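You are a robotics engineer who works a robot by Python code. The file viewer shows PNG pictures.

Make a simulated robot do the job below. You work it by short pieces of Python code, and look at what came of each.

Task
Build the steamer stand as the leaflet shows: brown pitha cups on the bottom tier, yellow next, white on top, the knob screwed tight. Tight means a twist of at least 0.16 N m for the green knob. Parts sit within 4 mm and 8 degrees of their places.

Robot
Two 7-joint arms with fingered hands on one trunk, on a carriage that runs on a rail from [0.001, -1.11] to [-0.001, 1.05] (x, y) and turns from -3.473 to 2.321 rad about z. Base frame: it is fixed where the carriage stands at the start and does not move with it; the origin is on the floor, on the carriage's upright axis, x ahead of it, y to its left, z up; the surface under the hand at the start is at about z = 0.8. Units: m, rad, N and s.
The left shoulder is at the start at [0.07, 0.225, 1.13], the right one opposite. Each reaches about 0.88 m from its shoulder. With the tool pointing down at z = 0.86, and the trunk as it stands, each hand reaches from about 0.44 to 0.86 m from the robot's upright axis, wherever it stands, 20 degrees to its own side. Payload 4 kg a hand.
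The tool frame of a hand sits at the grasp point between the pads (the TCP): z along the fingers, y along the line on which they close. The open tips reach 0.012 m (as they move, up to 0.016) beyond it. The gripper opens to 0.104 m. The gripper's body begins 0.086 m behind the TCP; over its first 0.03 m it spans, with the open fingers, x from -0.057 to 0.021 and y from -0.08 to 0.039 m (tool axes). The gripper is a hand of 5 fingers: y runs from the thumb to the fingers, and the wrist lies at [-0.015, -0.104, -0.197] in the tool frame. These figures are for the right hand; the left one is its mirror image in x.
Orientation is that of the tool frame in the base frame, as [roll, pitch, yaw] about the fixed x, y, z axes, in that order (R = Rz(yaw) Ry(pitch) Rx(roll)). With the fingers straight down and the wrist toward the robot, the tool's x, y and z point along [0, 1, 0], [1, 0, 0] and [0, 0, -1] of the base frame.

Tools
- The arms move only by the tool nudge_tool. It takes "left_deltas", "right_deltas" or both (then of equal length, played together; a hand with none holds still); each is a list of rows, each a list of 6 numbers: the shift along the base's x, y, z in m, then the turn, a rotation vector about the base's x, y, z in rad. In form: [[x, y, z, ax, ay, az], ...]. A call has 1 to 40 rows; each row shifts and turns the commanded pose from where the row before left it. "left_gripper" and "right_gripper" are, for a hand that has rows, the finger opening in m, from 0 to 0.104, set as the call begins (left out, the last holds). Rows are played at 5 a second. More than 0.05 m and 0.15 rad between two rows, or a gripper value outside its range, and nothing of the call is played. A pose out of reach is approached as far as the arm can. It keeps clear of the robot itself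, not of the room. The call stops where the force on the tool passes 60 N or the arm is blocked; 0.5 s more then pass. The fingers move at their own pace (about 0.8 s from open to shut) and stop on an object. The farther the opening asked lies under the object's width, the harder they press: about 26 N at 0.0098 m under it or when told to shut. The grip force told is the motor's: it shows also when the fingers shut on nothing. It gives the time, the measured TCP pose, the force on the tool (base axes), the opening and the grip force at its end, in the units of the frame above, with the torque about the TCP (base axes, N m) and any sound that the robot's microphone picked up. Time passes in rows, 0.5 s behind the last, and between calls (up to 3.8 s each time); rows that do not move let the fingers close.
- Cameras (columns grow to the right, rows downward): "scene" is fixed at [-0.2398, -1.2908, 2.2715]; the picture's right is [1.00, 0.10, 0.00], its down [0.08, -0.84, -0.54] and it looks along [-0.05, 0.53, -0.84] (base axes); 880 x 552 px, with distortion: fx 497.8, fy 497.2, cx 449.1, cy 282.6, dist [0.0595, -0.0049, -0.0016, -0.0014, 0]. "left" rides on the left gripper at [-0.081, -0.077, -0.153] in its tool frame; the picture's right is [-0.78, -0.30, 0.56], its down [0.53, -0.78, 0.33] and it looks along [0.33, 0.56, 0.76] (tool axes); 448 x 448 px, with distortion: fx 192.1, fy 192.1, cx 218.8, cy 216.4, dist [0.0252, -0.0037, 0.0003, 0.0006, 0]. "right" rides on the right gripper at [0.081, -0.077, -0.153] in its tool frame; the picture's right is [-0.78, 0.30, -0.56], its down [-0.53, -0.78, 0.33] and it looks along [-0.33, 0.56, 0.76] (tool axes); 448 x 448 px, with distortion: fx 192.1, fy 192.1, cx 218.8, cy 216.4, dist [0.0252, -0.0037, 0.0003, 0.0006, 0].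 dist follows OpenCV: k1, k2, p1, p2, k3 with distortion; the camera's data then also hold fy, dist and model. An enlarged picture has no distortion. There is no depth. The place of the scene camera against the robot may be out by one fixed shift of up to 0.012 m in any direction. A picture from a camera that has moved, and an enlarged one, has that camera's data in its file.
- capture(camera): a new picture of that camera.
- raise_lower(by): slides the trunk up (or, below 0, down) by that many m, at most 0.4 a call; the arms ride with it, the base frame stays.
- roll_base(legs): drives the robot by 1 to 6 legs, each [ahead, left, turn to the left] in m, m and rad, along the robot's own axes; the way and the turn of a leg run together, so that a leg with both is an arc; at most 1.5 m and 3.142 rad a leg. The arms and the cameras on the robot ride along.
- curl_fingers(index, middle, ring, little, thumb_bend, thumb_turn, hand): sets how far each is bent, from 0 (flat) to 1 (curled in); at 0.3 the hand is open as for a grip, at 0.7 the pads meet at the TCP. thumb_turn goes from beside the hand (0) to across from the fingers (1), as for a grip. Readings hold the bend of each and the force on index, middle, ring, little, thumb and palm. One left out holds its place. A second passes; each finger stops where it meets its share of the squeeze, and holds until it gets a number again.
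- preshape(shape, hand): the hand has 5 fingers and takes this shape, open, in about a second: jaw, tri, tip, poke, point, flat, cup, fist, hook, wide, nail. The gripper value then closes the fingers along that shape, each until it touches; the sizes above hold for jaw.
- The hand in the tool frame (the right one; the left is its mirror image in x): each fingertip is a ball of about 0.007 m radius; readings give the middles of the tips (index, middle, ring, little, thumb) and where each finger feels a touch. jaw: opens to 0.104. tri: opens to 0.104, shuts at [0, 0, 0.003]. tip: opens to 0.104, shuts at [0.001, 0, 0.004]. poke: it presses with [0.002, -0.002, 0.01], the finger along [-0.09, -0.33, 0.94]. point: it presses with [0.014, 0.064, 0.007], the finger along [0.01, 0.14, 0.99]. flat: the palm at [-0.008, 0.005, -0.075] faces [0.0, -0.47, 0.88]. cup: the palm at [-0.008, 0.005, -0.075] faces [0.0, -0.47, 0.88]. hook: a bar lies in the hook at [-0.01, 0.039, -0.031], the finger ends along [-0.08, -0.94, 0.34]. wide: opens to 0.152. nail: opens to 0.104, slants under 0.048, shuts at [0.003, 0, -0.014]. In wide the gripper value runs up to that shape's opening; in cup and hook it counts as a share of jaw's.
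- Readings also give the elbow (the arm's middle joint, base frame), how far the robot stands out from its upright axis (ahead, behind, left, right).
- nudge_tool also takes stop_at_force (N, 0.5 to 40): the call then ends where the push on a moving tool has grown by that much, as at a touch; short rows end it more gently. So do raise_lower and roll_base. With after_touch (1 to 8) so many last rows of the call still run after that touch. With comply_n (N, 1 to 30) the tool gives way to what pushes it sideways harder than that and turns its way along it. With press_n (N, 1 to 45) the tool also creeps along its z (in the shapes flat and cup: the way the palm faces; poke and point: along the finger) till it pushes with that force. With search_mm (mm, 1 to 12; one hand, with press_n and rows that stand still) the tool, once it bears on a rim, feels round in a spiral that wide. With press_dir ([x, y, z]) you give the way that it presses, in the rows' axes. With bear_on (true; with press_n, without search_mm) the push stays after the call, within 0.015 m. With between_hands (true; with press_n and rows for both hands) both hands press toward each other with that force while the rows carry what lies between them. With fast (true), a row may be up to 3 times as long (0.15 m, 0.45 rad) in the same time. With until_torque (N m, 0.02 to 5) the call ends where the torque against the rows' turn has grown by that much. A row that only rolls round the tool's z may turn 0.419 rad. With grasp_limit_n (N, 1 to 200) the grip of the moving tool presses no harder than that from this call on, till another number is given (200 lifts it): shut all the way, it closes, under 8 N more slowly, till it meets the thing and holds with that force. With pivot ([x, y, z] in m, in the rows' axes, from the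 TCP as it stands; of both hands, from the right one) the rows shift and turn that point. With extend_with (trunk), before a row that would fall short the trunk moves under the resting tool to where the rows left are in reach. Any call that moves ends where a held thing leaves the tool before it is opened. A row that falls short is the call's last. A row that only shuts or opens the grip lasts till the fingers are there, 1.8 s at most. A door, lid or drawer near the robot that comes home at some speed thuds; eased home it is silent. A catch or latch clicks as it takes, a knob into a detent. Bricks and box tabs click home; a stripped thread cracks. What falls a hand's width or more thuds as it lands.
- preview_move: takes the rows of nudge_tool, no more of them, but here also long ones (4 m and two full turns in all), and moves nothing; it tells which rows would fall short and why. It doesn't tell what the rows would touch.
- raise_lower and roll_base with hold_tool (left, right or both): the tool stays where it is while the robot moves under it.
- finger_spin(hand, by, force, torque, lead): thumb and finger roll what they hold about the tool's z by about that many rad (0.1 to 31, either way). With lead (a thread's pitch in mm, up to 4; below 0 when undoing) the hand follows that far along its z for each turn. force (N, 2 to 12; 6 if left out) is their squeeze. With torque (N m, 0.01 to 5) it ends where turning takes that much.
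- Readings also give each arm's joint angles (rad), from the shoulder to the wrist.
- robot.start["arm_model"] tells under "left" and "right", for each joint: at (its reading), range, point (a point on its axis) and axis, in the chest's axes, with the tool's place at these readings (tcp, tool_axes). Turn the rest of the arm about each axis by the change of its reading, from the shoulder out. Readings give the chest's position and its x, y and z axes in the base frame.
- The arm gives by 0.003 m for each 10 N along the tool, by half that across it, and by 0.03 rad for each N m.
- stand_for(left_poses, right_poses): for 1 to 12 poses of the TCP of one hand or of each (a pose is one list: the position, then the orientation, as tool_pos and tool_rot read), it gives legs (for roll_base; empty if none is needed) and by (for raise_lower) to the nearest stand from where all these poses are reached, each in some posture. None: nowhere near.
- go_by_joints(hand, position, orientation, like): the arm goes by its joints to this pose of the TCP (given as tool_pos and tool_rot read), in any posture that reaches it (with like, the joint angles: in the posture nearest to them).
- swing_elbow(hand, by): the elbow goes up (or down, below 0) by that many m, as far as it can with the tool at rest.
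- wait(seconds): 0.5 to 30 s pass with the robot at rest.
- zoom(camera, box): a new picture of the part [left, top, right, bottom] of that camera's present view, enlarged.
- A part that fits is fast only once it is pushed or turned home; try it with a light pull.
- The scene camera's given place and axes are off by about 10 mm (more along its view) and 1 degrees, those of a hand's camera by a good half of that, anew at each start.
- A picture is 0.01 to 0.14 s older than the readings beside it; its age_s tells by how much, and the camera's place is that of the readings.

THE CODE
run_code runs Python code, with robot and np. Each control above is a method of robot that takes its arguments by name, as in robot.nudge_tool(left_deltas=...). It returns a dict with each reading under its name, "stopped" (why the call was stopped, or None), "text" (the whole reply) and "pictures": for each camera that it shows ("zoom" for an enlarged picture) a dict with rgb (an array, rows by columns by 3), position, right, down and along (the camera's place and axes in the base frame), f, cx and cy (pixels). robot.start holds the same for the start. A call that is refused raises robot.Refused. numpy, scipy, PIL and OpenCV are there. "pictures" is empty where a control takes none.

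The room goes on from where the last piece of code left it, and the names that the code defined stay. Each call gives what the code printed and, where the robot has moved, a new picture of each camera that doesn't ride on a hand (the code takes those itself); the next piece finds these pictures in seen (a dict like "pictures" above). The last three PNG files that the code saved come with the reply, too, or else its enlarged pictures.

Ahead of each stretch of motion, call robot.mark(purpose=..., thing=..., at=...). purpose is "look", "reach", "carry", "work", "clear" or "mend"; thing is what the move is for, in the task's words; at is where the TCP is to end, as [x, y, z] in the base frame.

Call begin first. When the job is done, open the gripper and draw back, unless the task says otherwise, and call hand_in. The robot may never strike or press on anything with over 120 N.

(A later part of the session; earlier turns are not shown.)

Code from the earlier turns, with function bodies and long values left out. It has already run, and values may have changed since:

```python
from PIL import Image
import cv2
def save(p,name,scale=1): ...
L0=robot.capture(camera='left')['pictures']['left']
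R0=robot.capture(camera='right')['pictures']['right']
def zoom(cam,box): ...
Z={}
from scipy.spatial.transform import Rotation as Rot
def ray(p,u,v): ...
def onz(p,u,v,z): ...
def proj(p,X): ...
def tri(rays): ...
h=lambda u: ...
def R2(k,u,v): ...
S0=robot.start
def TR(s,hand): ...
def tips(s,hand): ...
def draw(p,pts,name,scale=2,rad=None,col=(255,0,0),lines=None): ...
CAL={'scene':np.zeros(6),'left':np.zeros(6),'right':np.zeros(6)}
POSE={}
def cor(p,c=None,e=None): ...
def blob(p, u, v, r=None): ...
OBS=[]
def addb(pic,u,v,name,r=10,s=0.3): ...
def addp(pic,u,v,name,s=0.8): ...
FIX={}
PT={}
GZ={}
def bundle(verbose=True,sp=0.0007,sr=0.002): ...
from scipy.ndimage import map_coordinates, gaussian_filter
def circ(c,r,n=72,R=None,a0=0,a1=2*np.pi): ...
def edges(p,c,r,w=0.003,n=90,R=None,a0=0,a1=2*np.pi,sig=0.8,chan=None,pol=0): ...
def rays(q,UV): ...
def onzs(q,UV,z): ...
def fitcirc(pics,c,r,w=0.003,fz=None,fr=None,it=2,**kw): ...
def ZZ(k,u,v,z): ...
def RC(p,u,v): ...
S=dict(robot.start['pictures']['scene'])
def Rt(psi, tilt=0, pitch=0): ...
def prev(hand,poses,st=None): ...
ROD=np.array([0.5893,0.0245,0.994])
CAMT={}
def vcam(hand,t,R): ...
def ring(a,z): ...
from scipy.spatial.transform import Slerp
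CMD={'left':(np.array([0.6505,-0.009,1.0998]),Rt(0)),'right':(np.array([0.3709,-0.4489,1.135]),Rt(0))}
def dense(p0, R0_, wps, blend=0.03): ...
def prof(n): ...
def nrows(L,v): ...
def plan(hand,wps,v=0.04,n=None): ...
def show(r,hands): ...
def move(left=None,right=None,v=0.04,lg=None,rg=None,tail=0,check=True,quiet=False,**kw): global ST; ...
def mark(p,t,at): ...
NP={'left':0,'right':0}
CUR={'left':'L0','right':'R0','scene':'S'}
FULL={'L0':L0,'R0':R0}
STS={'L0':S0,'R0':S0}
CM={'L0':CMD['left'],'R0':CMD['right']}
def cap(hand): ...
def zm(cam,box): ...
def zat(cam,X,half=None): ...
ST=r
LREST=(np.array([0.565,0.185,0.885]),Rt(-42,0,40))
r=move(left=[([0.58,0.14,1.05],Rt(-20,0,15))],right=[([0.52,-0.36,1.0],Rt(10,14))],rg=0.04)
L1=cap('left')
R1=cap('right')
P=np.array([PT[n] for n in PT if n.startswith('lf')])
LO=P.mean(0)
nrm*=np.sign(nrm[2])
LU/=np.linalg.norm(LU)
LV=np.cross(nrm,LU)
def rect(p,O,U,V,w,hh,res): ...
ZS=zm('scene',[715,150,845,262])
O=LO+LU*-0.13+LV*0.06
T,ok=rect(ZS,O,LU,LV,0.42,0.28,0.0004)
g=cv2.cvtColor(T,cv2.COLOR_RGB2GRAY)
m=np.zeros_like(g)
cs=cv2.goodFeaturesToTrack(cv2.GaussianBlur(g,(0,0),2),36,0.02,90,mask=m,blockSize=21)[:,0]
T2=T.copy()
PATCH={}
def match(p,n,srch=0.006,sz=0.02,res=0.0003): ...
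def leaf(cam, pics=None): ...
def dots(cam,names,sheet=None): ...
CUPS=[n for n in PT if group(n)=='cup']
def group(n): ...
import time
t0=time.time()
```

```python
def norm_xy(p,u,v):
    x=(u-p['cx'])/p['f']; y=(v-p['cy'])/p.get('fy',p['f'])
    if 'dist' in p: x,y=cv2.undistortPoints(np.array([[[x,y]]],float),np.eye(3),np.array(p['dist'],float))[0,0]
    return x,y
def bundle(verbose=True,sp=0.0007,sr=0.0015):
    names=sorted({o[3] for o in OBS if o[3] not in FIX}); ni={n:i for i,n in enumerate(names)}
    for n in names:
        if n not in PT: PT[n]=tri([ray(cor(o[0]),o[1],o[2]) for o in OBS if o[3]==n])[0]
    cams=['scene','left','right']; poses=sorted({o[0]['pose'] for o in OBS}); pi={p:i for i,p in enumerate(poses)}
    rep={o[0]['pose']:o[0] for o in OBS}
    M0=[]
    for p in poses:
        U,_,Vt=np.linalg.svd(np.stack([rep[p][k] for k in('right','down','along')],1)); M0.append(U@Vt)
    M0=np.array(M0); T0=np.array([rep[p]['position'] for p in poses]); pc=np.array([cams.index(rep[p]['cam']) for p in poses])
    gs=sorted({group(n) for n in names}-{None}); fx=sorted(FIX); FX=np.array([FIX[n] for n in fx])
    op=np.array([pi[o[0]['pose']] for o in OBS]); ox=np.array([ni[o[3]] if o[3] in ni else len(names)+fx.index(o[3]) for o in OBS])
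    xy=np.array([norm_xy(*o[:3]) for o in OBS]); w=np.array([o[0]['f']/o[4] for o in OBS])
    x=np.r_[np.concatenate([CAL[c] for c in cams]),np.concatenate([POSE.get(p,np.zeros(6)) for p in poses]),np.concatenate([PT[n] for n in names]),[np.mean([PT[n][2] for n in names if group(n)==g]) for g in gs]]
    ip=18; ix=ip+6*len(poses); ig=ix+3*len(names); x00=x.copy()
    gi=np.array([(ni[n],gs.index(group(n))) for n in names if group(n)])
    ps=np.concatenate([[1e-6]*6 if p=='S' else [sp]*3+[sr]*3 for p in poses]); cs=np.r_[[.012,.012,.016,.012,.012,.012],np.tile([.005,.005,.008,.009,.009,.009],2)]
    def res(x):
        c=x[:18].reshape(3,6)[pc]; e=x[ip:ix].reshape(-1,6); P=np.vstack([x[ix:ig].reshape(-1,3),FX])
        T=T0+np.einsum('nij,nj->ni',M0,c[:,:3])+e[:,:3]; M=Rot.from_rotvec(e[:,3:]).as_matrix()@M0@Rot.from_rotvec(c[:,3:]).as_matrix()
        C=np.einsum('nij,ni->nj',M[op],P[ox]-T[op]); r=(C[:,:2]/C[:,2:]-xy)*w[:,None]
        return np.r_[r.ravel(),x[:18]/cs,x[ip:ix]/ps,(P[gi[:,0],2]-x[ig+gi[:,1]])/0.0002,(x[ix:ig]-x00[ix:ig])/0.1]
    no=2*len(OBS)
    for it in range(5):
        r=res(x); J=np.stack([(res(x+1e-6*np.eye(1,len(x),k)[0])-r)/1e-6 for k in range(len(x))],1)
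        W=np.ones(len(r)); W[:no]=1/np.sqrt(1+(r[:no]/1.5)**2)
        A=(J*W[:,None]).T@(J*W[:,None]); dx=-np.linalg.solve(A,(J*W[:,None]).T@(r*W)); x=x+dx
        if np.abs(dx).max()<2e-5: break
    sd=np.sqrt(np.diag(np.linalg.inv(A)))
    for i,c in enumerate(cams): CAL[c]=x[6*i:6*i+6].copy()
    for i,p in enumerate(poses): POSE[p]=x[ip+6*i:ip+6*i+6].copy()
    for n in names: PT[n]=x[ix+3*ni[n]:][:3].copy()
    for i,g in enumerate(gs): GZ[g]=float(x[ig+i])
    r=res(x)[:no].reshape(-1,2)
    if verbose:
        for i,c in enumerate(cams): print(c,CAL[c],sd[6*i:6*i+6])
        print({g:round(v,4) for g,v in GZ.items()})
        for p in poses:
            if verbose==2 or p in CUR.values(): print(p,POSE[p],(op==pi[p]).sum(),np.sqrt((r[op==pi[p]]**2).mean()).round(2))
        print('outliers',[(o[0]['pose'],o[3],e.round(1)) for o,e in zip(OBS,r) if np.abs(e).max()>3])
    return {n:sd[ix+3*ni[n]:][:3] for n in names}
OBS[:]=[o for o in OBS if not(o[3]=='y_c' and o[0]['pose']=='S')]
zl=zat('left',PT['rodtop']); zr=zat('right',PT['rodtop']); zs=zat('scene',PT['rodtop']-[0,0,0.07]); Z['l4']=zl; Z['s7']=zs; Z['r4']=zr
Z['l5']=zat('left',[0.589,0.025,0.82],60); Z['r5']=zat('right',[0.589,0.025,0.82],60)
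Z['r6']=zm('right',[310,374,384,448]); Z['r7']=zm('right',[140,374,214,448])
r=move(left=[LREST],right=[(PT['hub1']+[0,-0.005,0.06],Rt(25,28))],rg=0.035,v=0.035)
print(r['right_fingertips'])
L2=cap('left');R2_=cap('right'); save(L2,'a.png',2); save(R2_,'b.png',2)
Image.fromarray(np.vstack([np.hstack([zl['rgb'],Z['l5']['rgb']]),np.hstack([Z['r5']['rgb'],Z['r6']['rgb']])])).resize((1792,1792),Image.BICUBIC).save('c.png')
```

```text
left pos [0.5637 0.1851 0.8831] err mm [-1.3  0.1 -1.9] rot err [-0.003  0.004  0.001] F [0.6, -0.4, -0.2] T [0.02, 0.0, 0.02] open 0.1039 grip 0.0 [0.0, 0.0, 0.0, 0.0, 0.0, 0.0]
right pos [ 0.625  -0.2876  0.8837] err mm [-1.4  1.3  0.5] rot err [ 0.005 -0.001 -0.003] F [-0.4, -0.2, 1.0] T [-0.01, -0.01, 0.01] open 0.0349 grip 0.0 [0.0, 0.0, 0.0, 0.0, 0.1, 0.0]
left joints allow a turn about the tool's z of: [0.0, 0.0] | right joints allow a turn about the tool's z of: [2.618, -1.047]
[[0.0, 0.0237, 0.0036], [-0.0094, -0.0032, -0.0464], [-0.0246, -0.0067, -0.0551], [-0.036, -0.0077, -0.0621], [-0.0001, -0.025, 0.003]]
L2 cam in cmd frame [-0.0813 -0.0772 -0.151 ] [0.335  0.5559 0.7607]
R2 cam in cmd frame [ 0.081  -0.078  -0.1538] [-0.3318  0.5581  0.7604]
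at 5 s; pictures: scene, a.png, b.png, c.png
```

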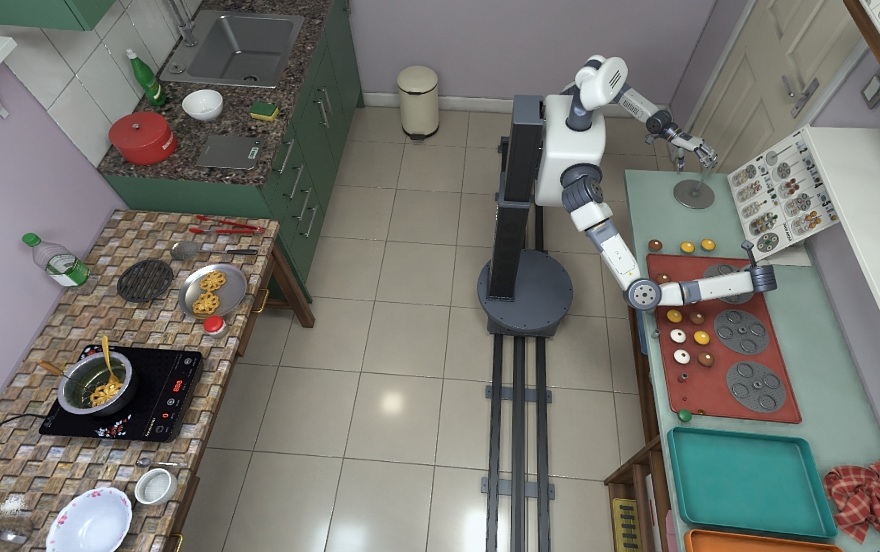

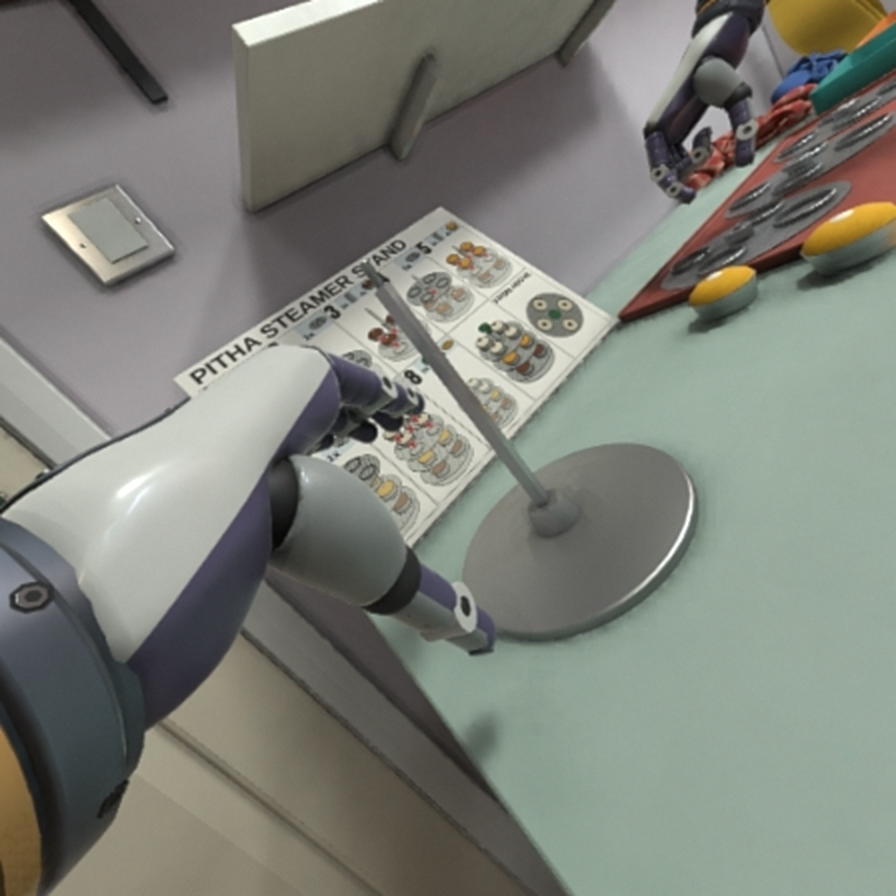

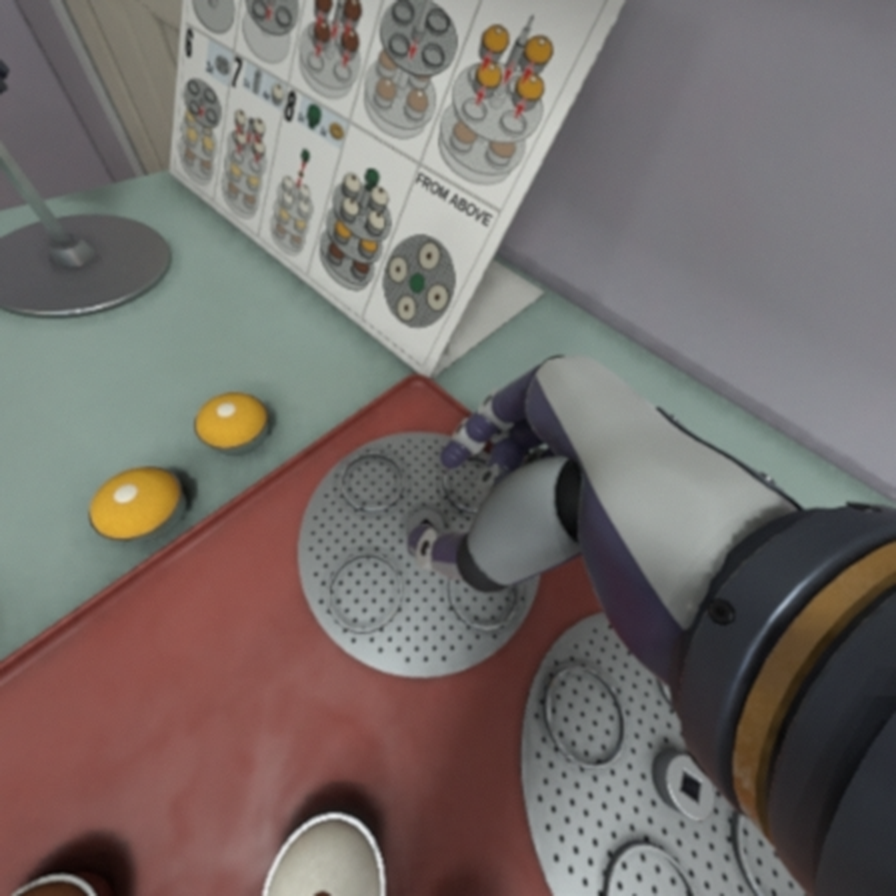

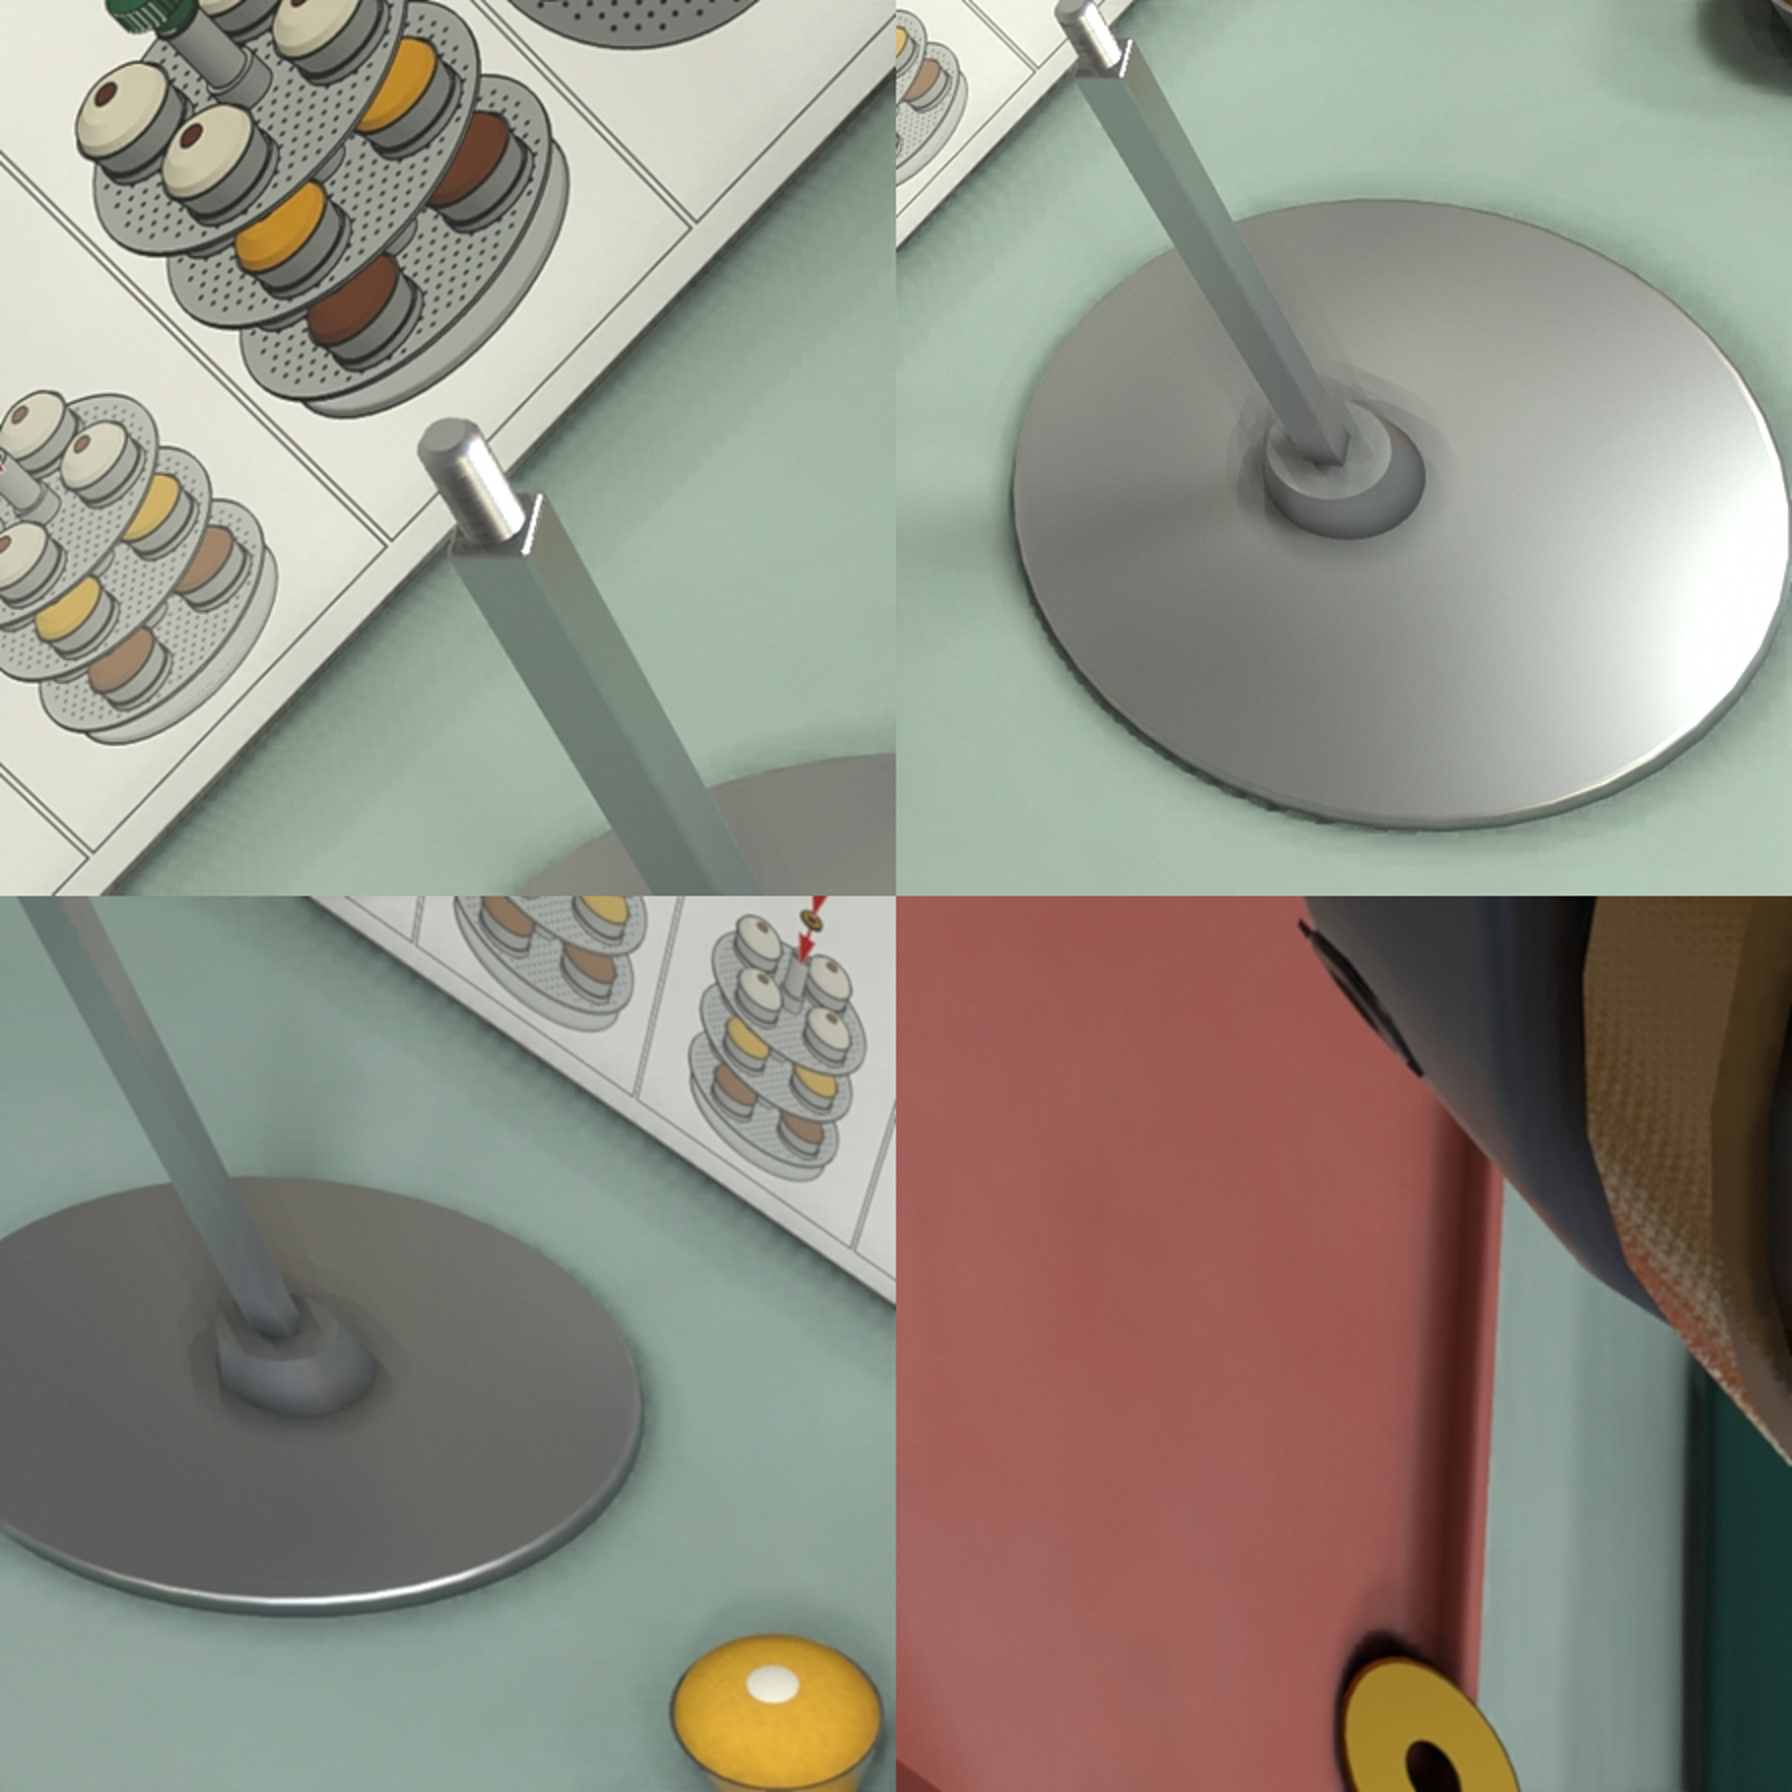

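```python
print(r['text'])
z=zm('scene',[630,110,776,230]); draw(z,None,'a.png',lines=[circ([0.589,0.025,0.806],0.074),np.array([[0.589,0.025,0.806],[0.589,0.025,0.99]])])
draw(cor(L2),None,'b.png',lines=[circ([0.589,0.025,0.806],0.074),np.array([[0.589,0.025,0.806],[0.589,0.025,0.99]])])
draw(cor(R2_),None,'c.png',lines=[circ([0.589,0.025,0.806],0.074),np.array([[0.589,0.025,0.806],[0.589,0.025,0.99]])])
print(tri([RC(L2,552,505),RC(R2_,68,243)]))
print(tri([RC(L1,687,510),RC(R1,75,262)]))
```

```text
clock: 5.2
left_tool_pos: [0.5637, 0.1851, 0.8831]
left_tool_rot: [2.444, 0.005, 0.839]
left_force: [0.6, -0.4, -0.2]
left_torque: [0.02, 0.0, 0.02]
left_opening: 0.1039
left_finger_force: 0.0
left_shape: jaw
left_bend: [0.3, 0.3, 0.3, 0.3, 0.3, 0.97]
left_finger forces: [0.0, 0.0, 0.0, 0.0, 0.0, 0.0]
left_fingertips: [[-0.007, 0.0577, 0.0025], [0.0112, 0.0592, 0.0038], [0.0281, 0.0598, 0.0003], [0.0433, 0.0571, -0.0185], [0.0, -0.0592, 0.0023]]
left_joint angles: [0.719, 1.173, -1.065, 1.955, 1.211, -0.068, -0.028]
left_elbow: [0.1745, 0.5318, 1.0229]
right_tool_pos: [0.625, -0.2876, 0.8837]
right_tool_rot: [3.138, -0.493, 2.006]
right_force: [-0.4, -0.2, 1.0]
right_torque: [-0.01, -0.01, 0.01]
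right_opening: 0.0349
right_finger_force: 0.0
right_shape: tip
right_bend: [0.56, 0.93, 0.95, 0.96, 0.57, 1.0]
right_finger forces: [0.0, 0.0, 0.0, 0.0, 0.1, 0.0]
right_fingertips: [[0.0, 0.0237, 0.0036], [-0.0094, -0.0032, -0.0464], [-0.0246, -0.0067, -0.0551], [-0.036, -0.0077, -0.0621], [-0.0001, -0.025, 0.003]]
right_joint angles: [0.846, 0.806, -0.555, 1.297, 1.555, -1.274, -0.12]
right_elbow: [0.2623, -0.4628, 0.9812]
left joints allow a turn about the tool's z of: [0.0, 0.0]
right joints allow a turn about the tool's z of: [2.618, -1.047]
trunk travel left (down, up): [-0.625, 0.315]
robot x, y, heading: [0.0004, 0.0045, 0.001]
stands out: [0.69, 0.228, 1.27, 1.33]
chest position: [-0.0006, 0.0004, 1.1312]
chest axes: [[1.0, 0.0, 0.0], [0.0, 1.0, 0.0], [0.0, 0.0, 1.0]]
(array([0.5837, 0.1244, 0.8196]), [np.float64(0.003619011097267526), np.float64(0.0036190110972676203)])
(array([0.5907, 0.027 , 0.8221]), [np.float64(0.0008737765522092393), np.float64(0.0008737765522090513)])
at 5 s; pictures: a.png, b.png, c.png
```

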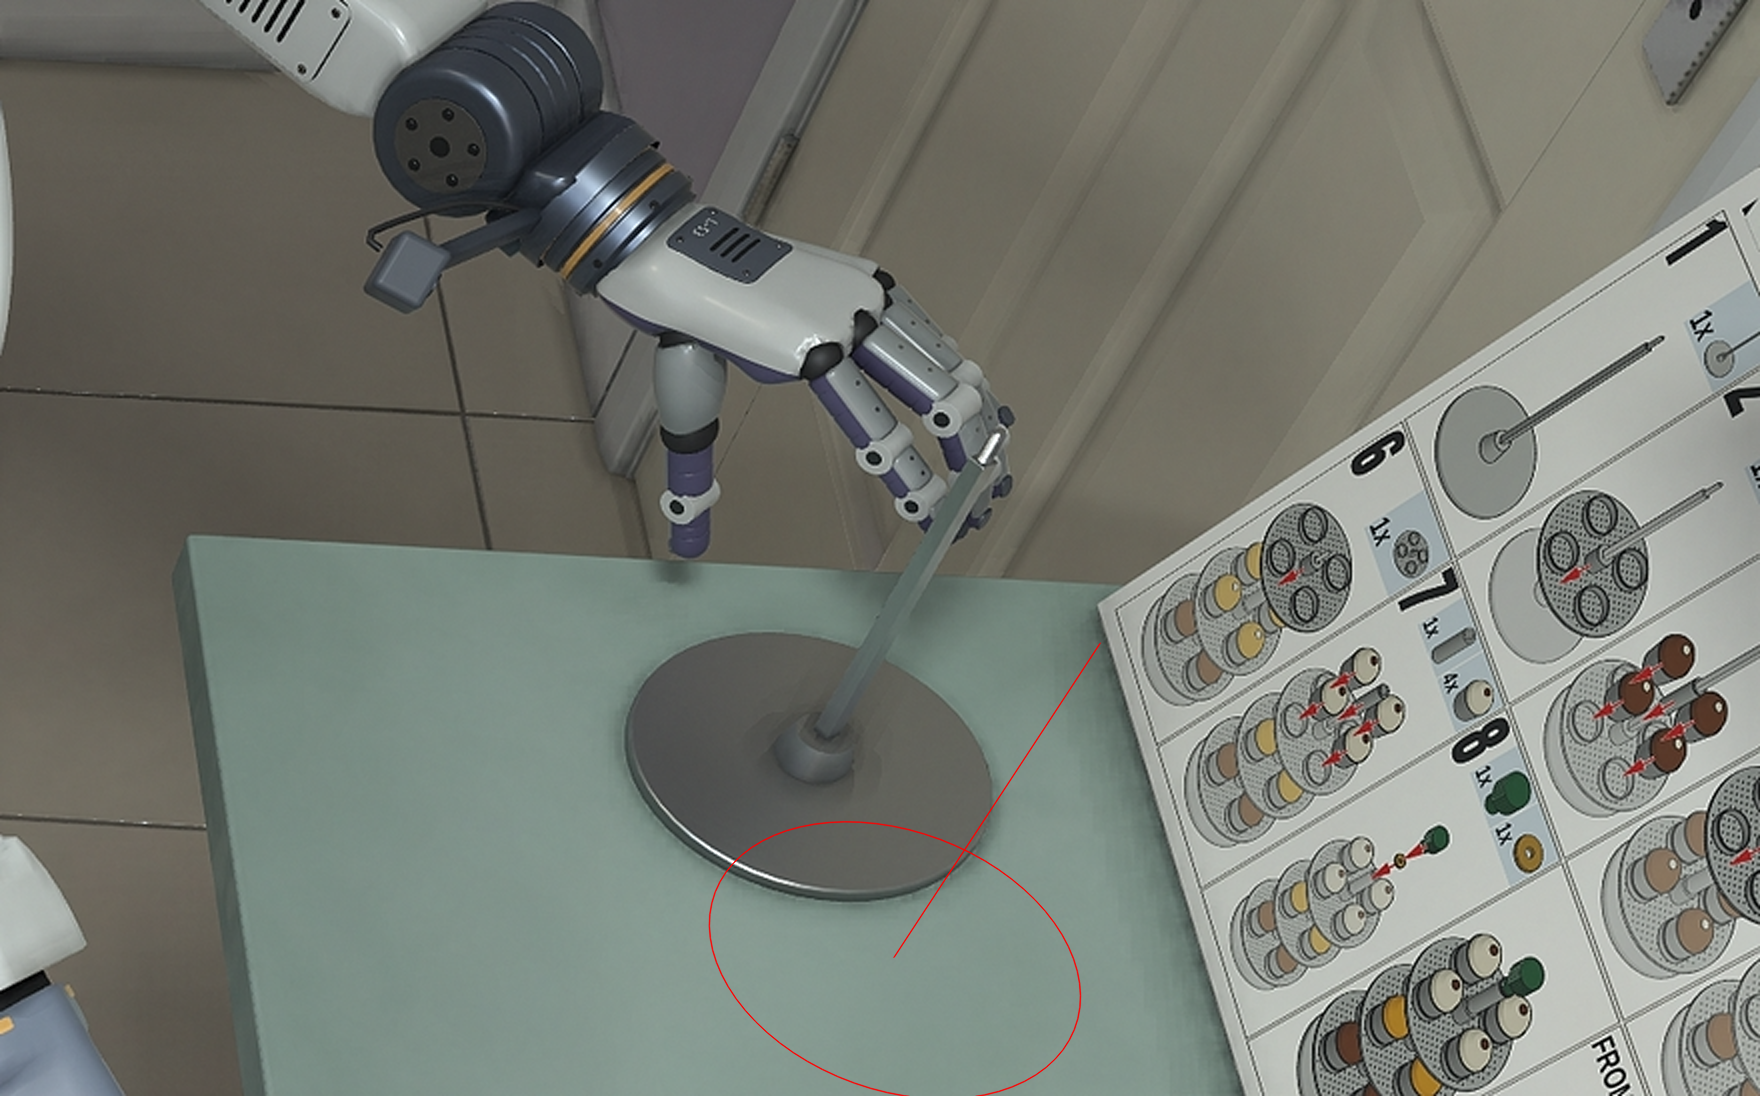

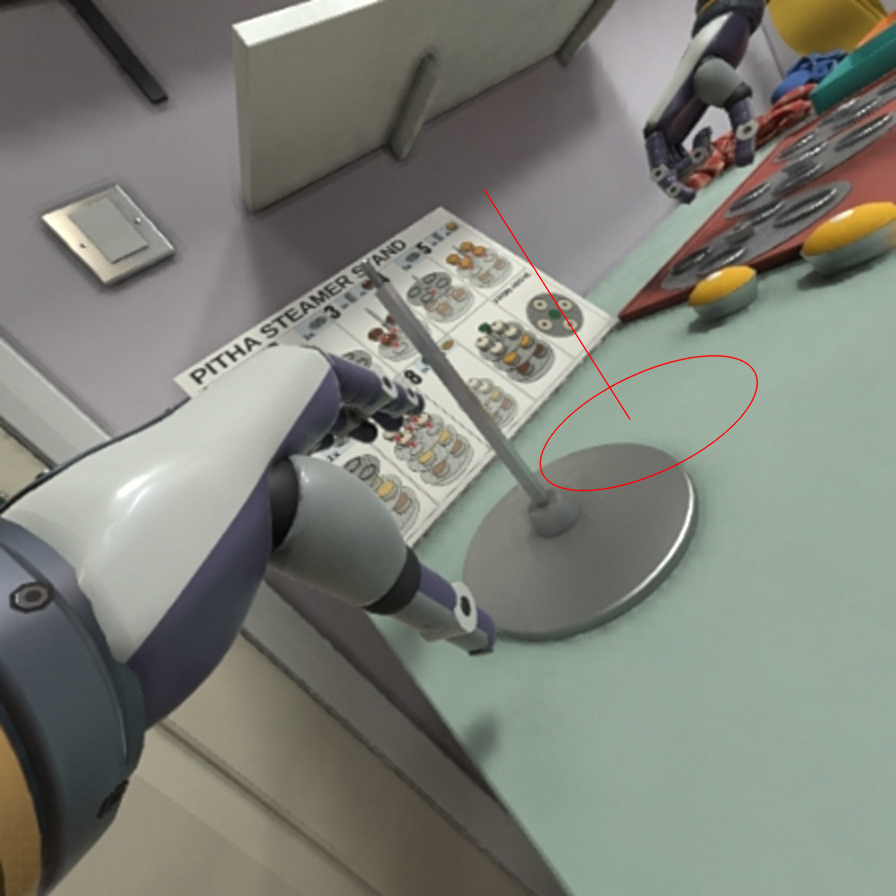

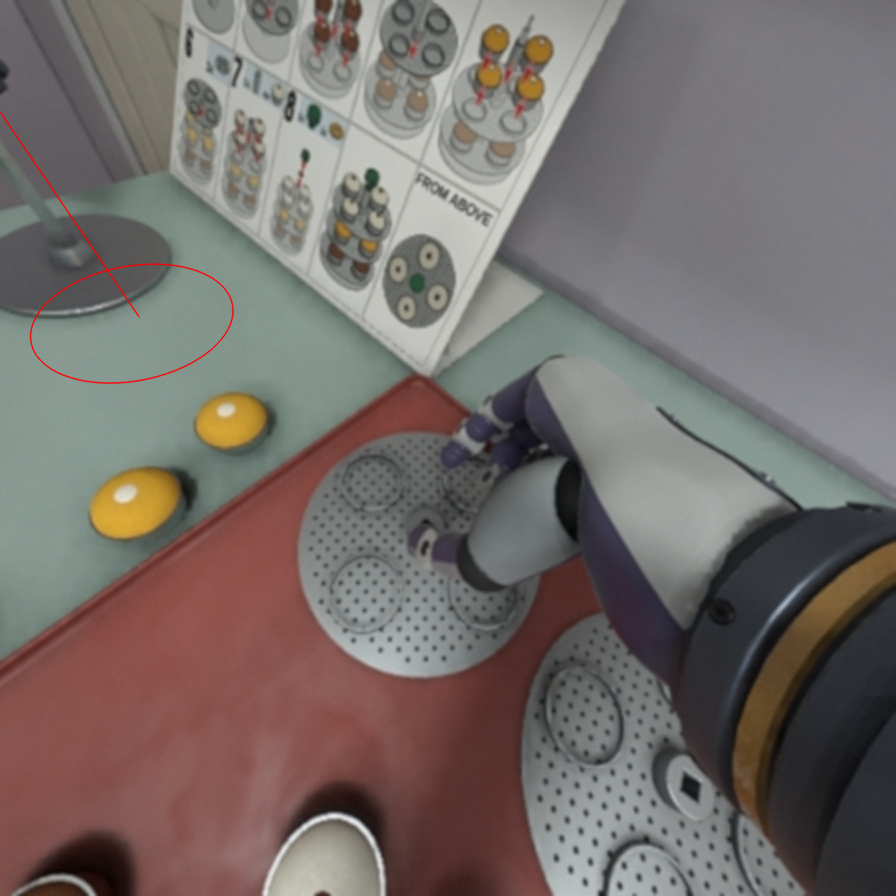

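```python
addp(Z['l4'],447,437,'rodtop',0.6)
leaf('left');leaf('right')
dots('right',['y_c','y_d','hub2'],'b.png')
sd=bundle(2)
for n in ['hub1','hub2','hub3','rodtop']+CUPS: print(n,PT[n],sd[n])
Sn=robot.capture(camera='scene')['pictures']['scene']
d=np.abs(cv2.GaussianBlur(Sn['rgb'],(0,0),1).astype(int)-cv2.GaussianBlur(S['rgb'],(0,0),1)).max(2)
Image.fromarray(np.uint8(np.clip(d*4,0,255))[100:552,600:880]).resize((840,1356)).save('a.png')
Z['l6']=zat('left',[0.584,0.124,0.98]); Z['l7']=zat('left',[0.584,0.124,0.82],60); Z['s8']=zat('scene',[0.584,0.124,0.9]); Z['r8']=zat('right',[0.584,0.124,0.82],45); Z['r9']=zat('right',PT['hub1'],66)
Image.fromarray(np.vstack([np.hstack([Z['l6']['rgb'],Z['l7']['rgb']]),np.hstack([Z['r8']['rgb'],Z['r9']['rgb']])])).resize((1792,1792),Image.BICUBIC).save('c.png')
```

```text
leaf left 24
leaf right 31
scene [ 0.0116  0.0059  0.0021  0.0067 -0.0015  0.0132] [0.0022 0.0021 0.0027 0.001  0.0012 0.0014]
left [ 0.0027  0.0017  0.0016 -0.0055  0.004  -0.0069] [0.0008 0.0009 0.0008 0.0019 0.0018 0.0013]
right [-0.0003  0.     -0.0103 -0.0148 -0.0124 -0.0112] [0.0006 0.0006 0.0008 0.0015 0.0015 0.0014]
{'cup': 0.8382, 'hub': 0.8228, 'sp': 0.8361, 'cup2': 0.8321}
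L0 [-0.0003 -0.0005  0.     -0.002   0.0009  0.0003] 34 0.26
L1 [ 0.0001 -0.0002 -0.0006  0.0001 -0.0012  0.0006] 32 0.15
L2 [ 0.0004  0.0006  0.0005  0.0012 -0.0006  0.0004] 24 0.16
R0 [ 0.0005  0.0002  0.0007 -0.     -0.0005  0.0003] 50 0.45
R1 [-0.0005 -0.0006 -0.0004  0.0006  0.0004 -0.    ] 43 0.17
R2 [-0.0001  0.0005 -0.0001 -0.0009  0.0004  0.0003] 34 0.14
S [ 0. -0. -0.  0.  0. -0.] 71 0.29
outliers []
hub1 [ 0.6258 -0.2841  0.8228] [0.0007 0.0006 0.0009]
hub2 [ 0.6264 -0.4683  0.8228] [0.0008 0.0007 0.0009]
hub3 [ 0.6273 -0.6529  0.8228] [0.001  0.0009 0.0009]
rodtop [0.5911 0.0282 0.9911] [0.0006 0.0006 0.0007]
br_a [ 0.406  -0.2964  0.8382] [0.0006 0.0006 0.0008]
br_b [ 0.492  -0.4397  0.8382] [0.0007 0.0006 0.0008]
br_c [ 0.4923 -0.5832  0.8382] [0.0008 0.0008 0.0008]
br_d [ 0.4003 -0.1473  0.8321] [0.0007 0.0007 0.0008]
w_a [ 0.4202 -0.368   0.8382] [0.0007 0.0006 0.0008]
w_b [ 0.486  -0.3619  0.8381] [0.0007 0.0006 0.0008]
w_c [ 0.4205 -0.5116  0.8382] [0.0008 0.0007 0.0008]
w_d [ 0.4206 -0.5834  0.8383] [0.0008 0.0008 0.0008]
y_a [ 0.42   -0.4401  0.8383] [0.0007 0.0006 0.0008]
y_b [ 0.4921 -0.5115  0.8382] [0.0008 0.0007 0.0008]
y_c [ 0.5837 -0.1303  0.8321] [0.0006 0.0006 0.0008]
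y_d [ 0.5112 -0.1468  0.8321] [0.0006 0.0005 0.0008]
at 5 s; pictures: b.png, a.png, c.png
```

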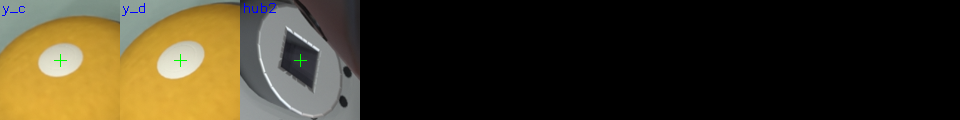

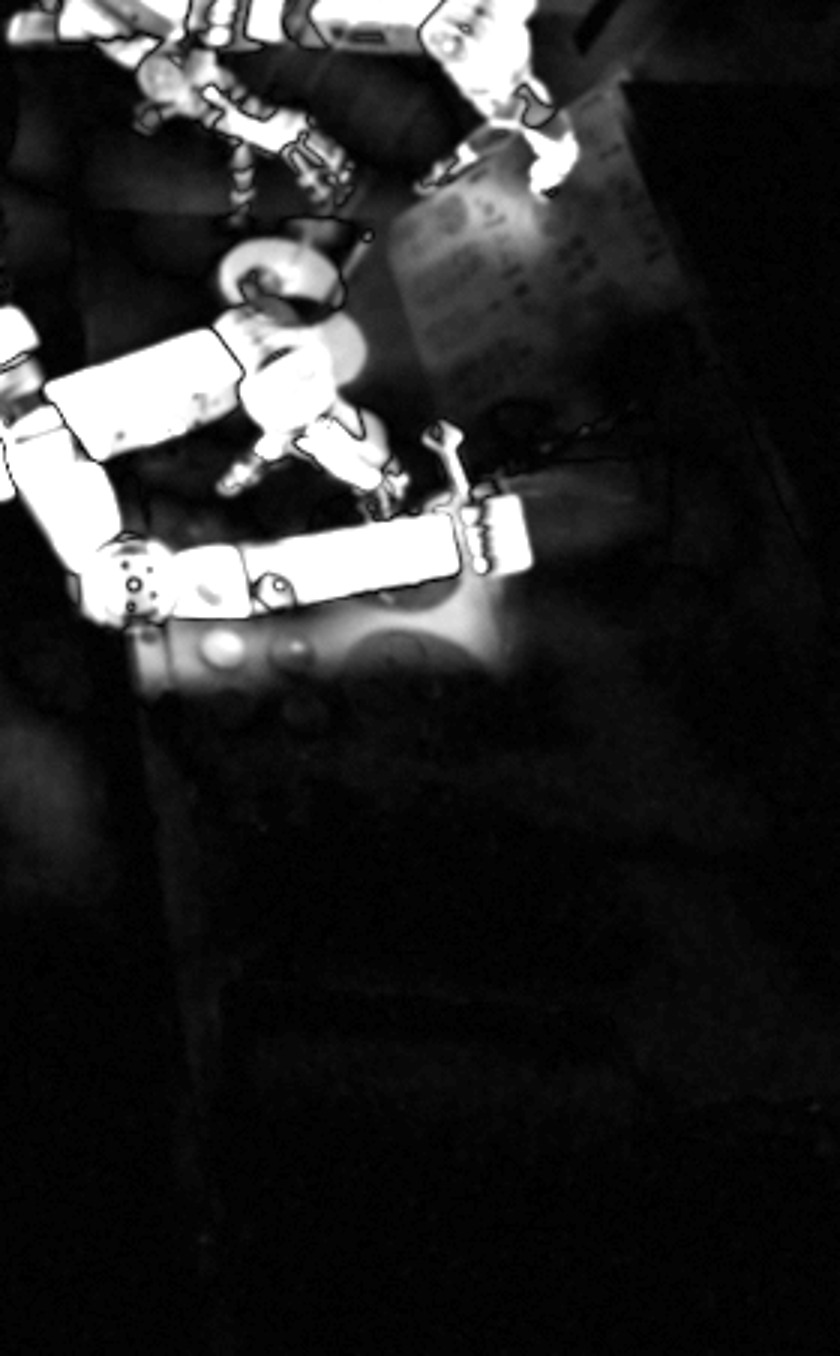

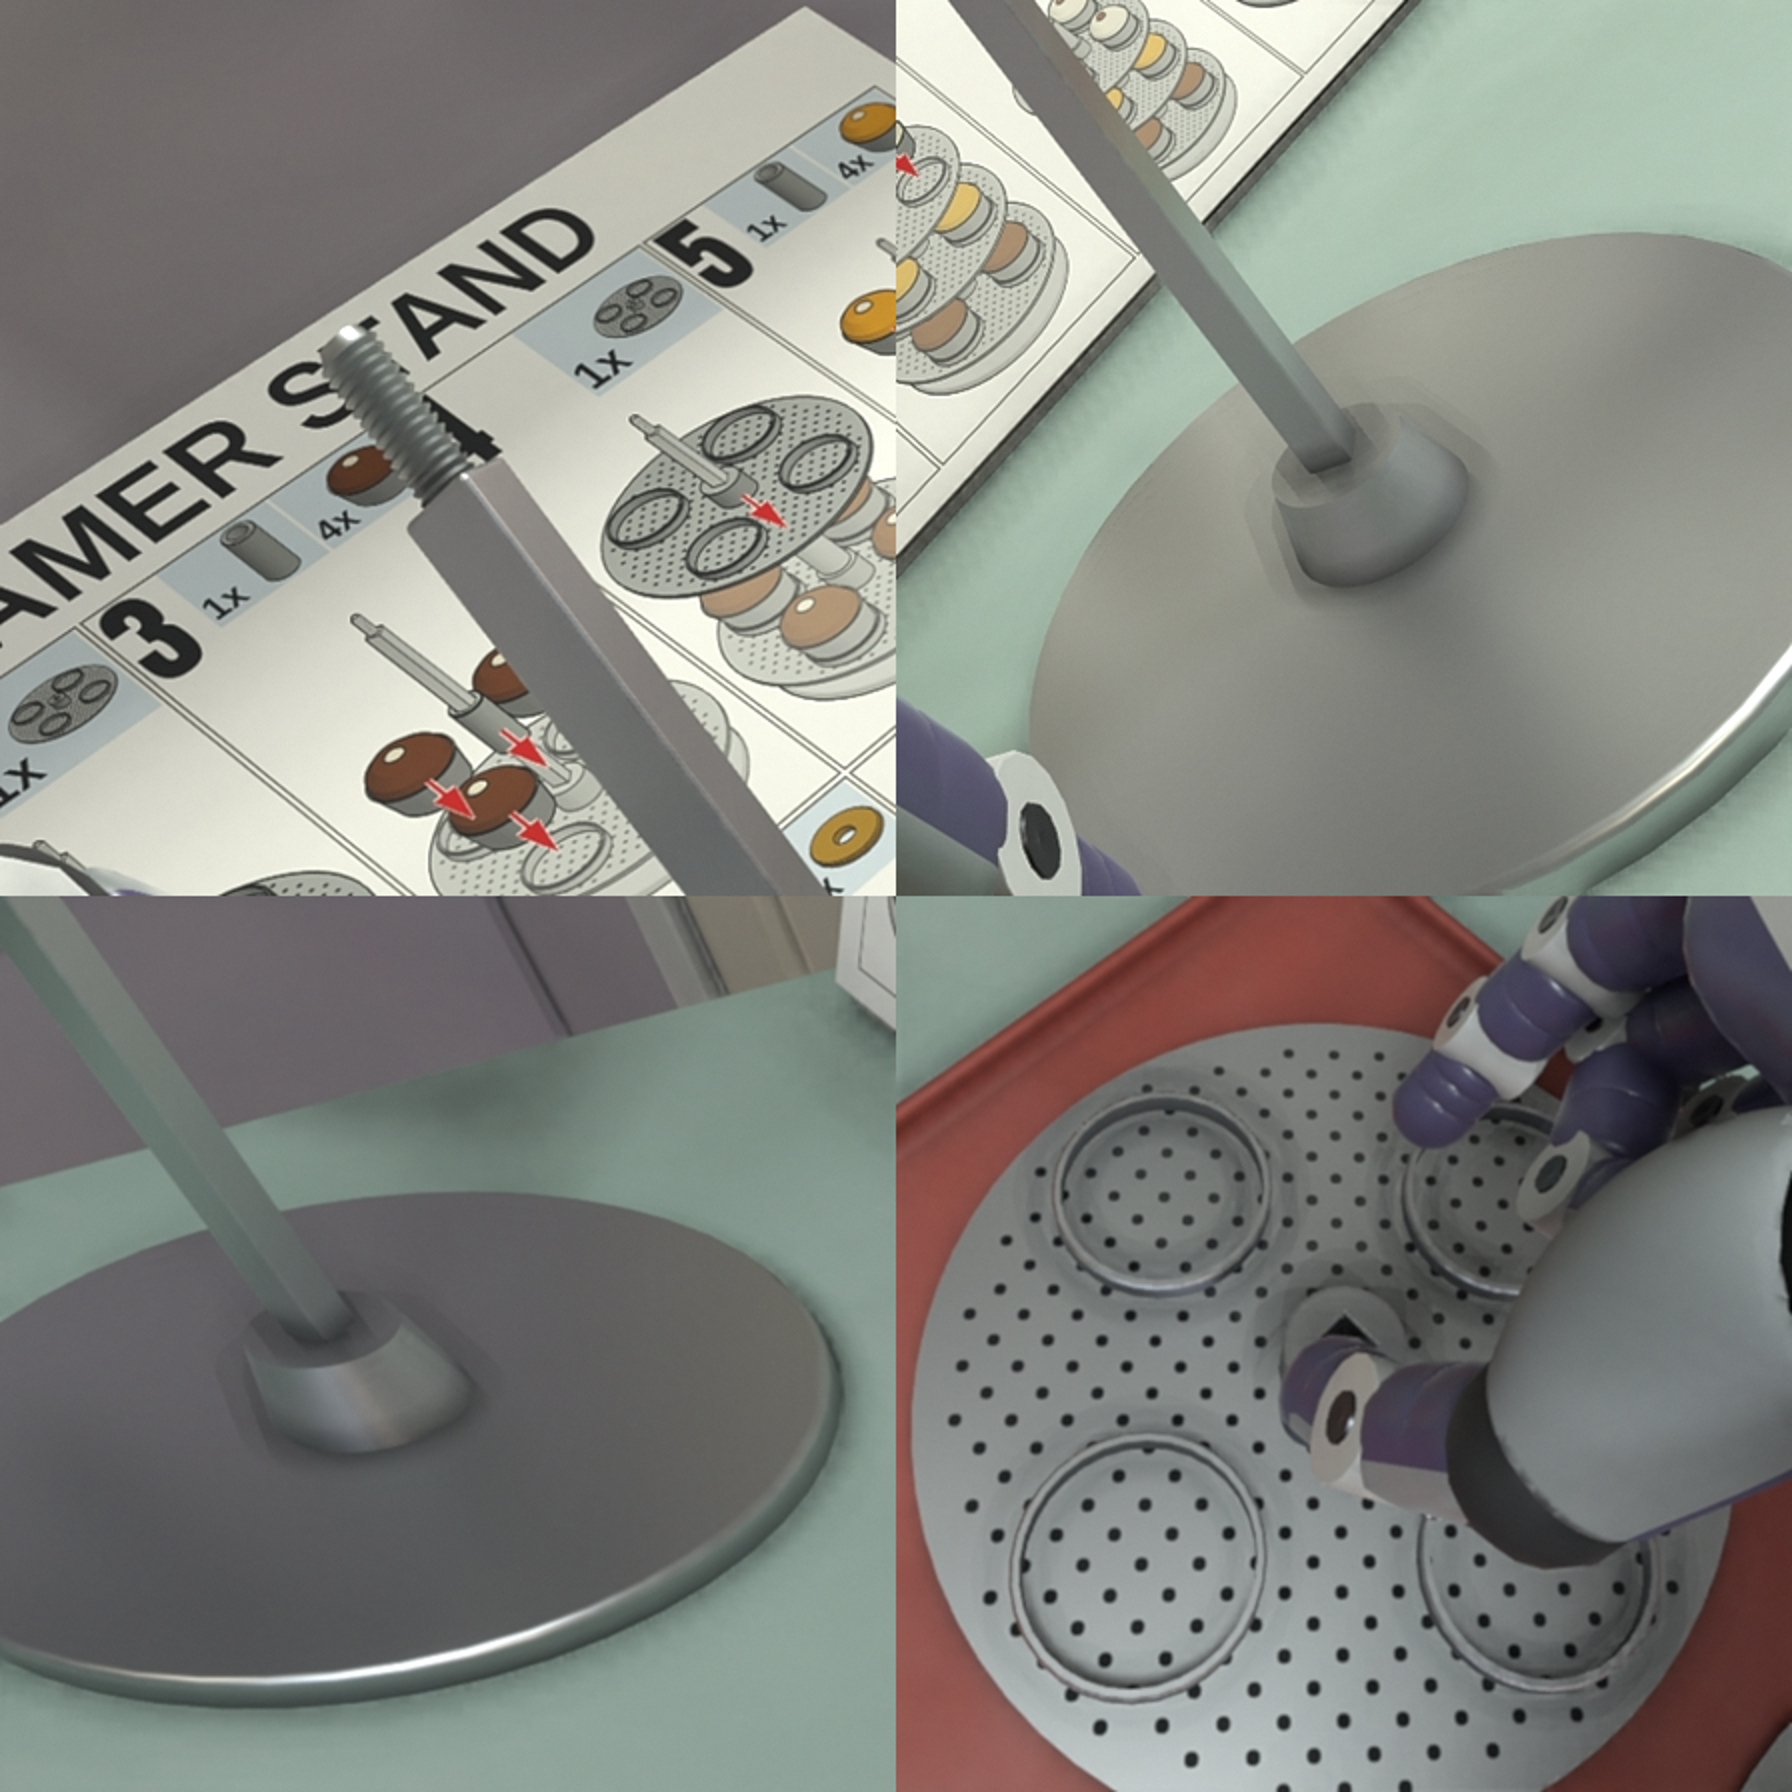

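```python
def dotdet(z,rpx):
    g=cv2.cvtColor(z['rgb'],cv2.COLOR_RGB2GRAY).astype(np.float32)
    k=int(rpx*4)|1; bg=cv2.morphologyEx(cv2.GaussianBlur(g,(0,0),0.7),cv2.MORPH_CLOSE,cv2.getStructuringElement(cv2.MORPH_ELLIPSE,(k,k)))
    d=(bg-g)/(bg+5); m=(d>0.25).astype(np.uint8); n,lab,st,ce=cv2.connectedComponentsWithStats(m); out=[]
    for i in range(1,n):
        x,y,w,hh,a=st[i]
        if not(0.25*np.pi*rpx**2<a<2.6*np.pi*rpx**2) or max(w,hh)>4.2*rpx or a<0.45*w*hh: continue
        ww=np.clip(d-0.15,0,None)[max(y-1,0):y+hh+1,max(x-1,0):x+w+1]; yy,xx=np.mgrid[:ww.shape[0],:ww.shape[1]]
        out.append((max(x-1,0)+(ww*xx).sum()/ww.sum(),max(y-1,0)+(ww*yy).sum()/ww.sum()))
    return np.array(out)
for ks in (['s3','r9'],):
    print('plate',fitcirc([Z[k] for k in ks],np.r_[PT['hub1'][:2],0.808],0.0813,0.003,it=3,chan=[1,-1,0]))
D=dotdet(Z['r9'],3); D2=dotdet(Z['s3'],2.2)
for zz in (0.806,0.807,0.808,0.809,0.81):
    A=onzs(cor(Z['r9']),D,zz); B=onzs(cor(Z['s3']),D2,zz)
    dd=A[:,None,:2]-B[None,:,:2]; j=np.linalg.norm(dd,axis=2).argmin(1); e=dd[np.arange(len(A)),j]; print(zz,np.median(e,0)*1000,len(A),len(B))
A=onzs(cor(Z['r9']),D,0.808)[:,:2]-PT['hub1'][:2]; A=A[np.linalg.norm(A,axis=1)<0.08]
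print((A[np.argsort(np.linalg.norm(A,axis=1))][:25]*1000).round(1).tolist())
save(Z['s8'],'a.png',2)
```

```text
plate (array([ 0.6265, -0.2836,  0.8073]), np.float64(0.08202530969971661), np.float64(0.0001513728950234272))
0.806 [-0.9084 -1.37  ] 210 467
0.807 [-0.5505 -0.8506] 210 467
0.808 [-0.1862 -0.3227] 210 467
0.809 [0.1727 0.1818] 210 467
0.81 [0.5188 0.6584] 210 467
[[-10.5, -2.5], [-6.8, 9.0], [-14.2, 7.8], [-6.8, 15.2], [15.5, -6.9], [8.3, 15.6], [-14.2, 15.2], [-21.6, 0.4], [15.3, 15.2], [0.6, 22.6], [-21.6, -7.0], [22.8, 0.5], [-21.6, 7.8], [-6.8, 22.6], [22.8, -6.9], [8.0, 22.7], [22.8, 7.9], [-21.5, -14.4], [-14.3, -21.9], [-21.6, 15.2], [-14.2, 22.6], [22.8, -14.3], [15.4, 22.7], [22.8, 15.3], [-21.5, -21.8]]
at 5 s; pictures: a.png
```

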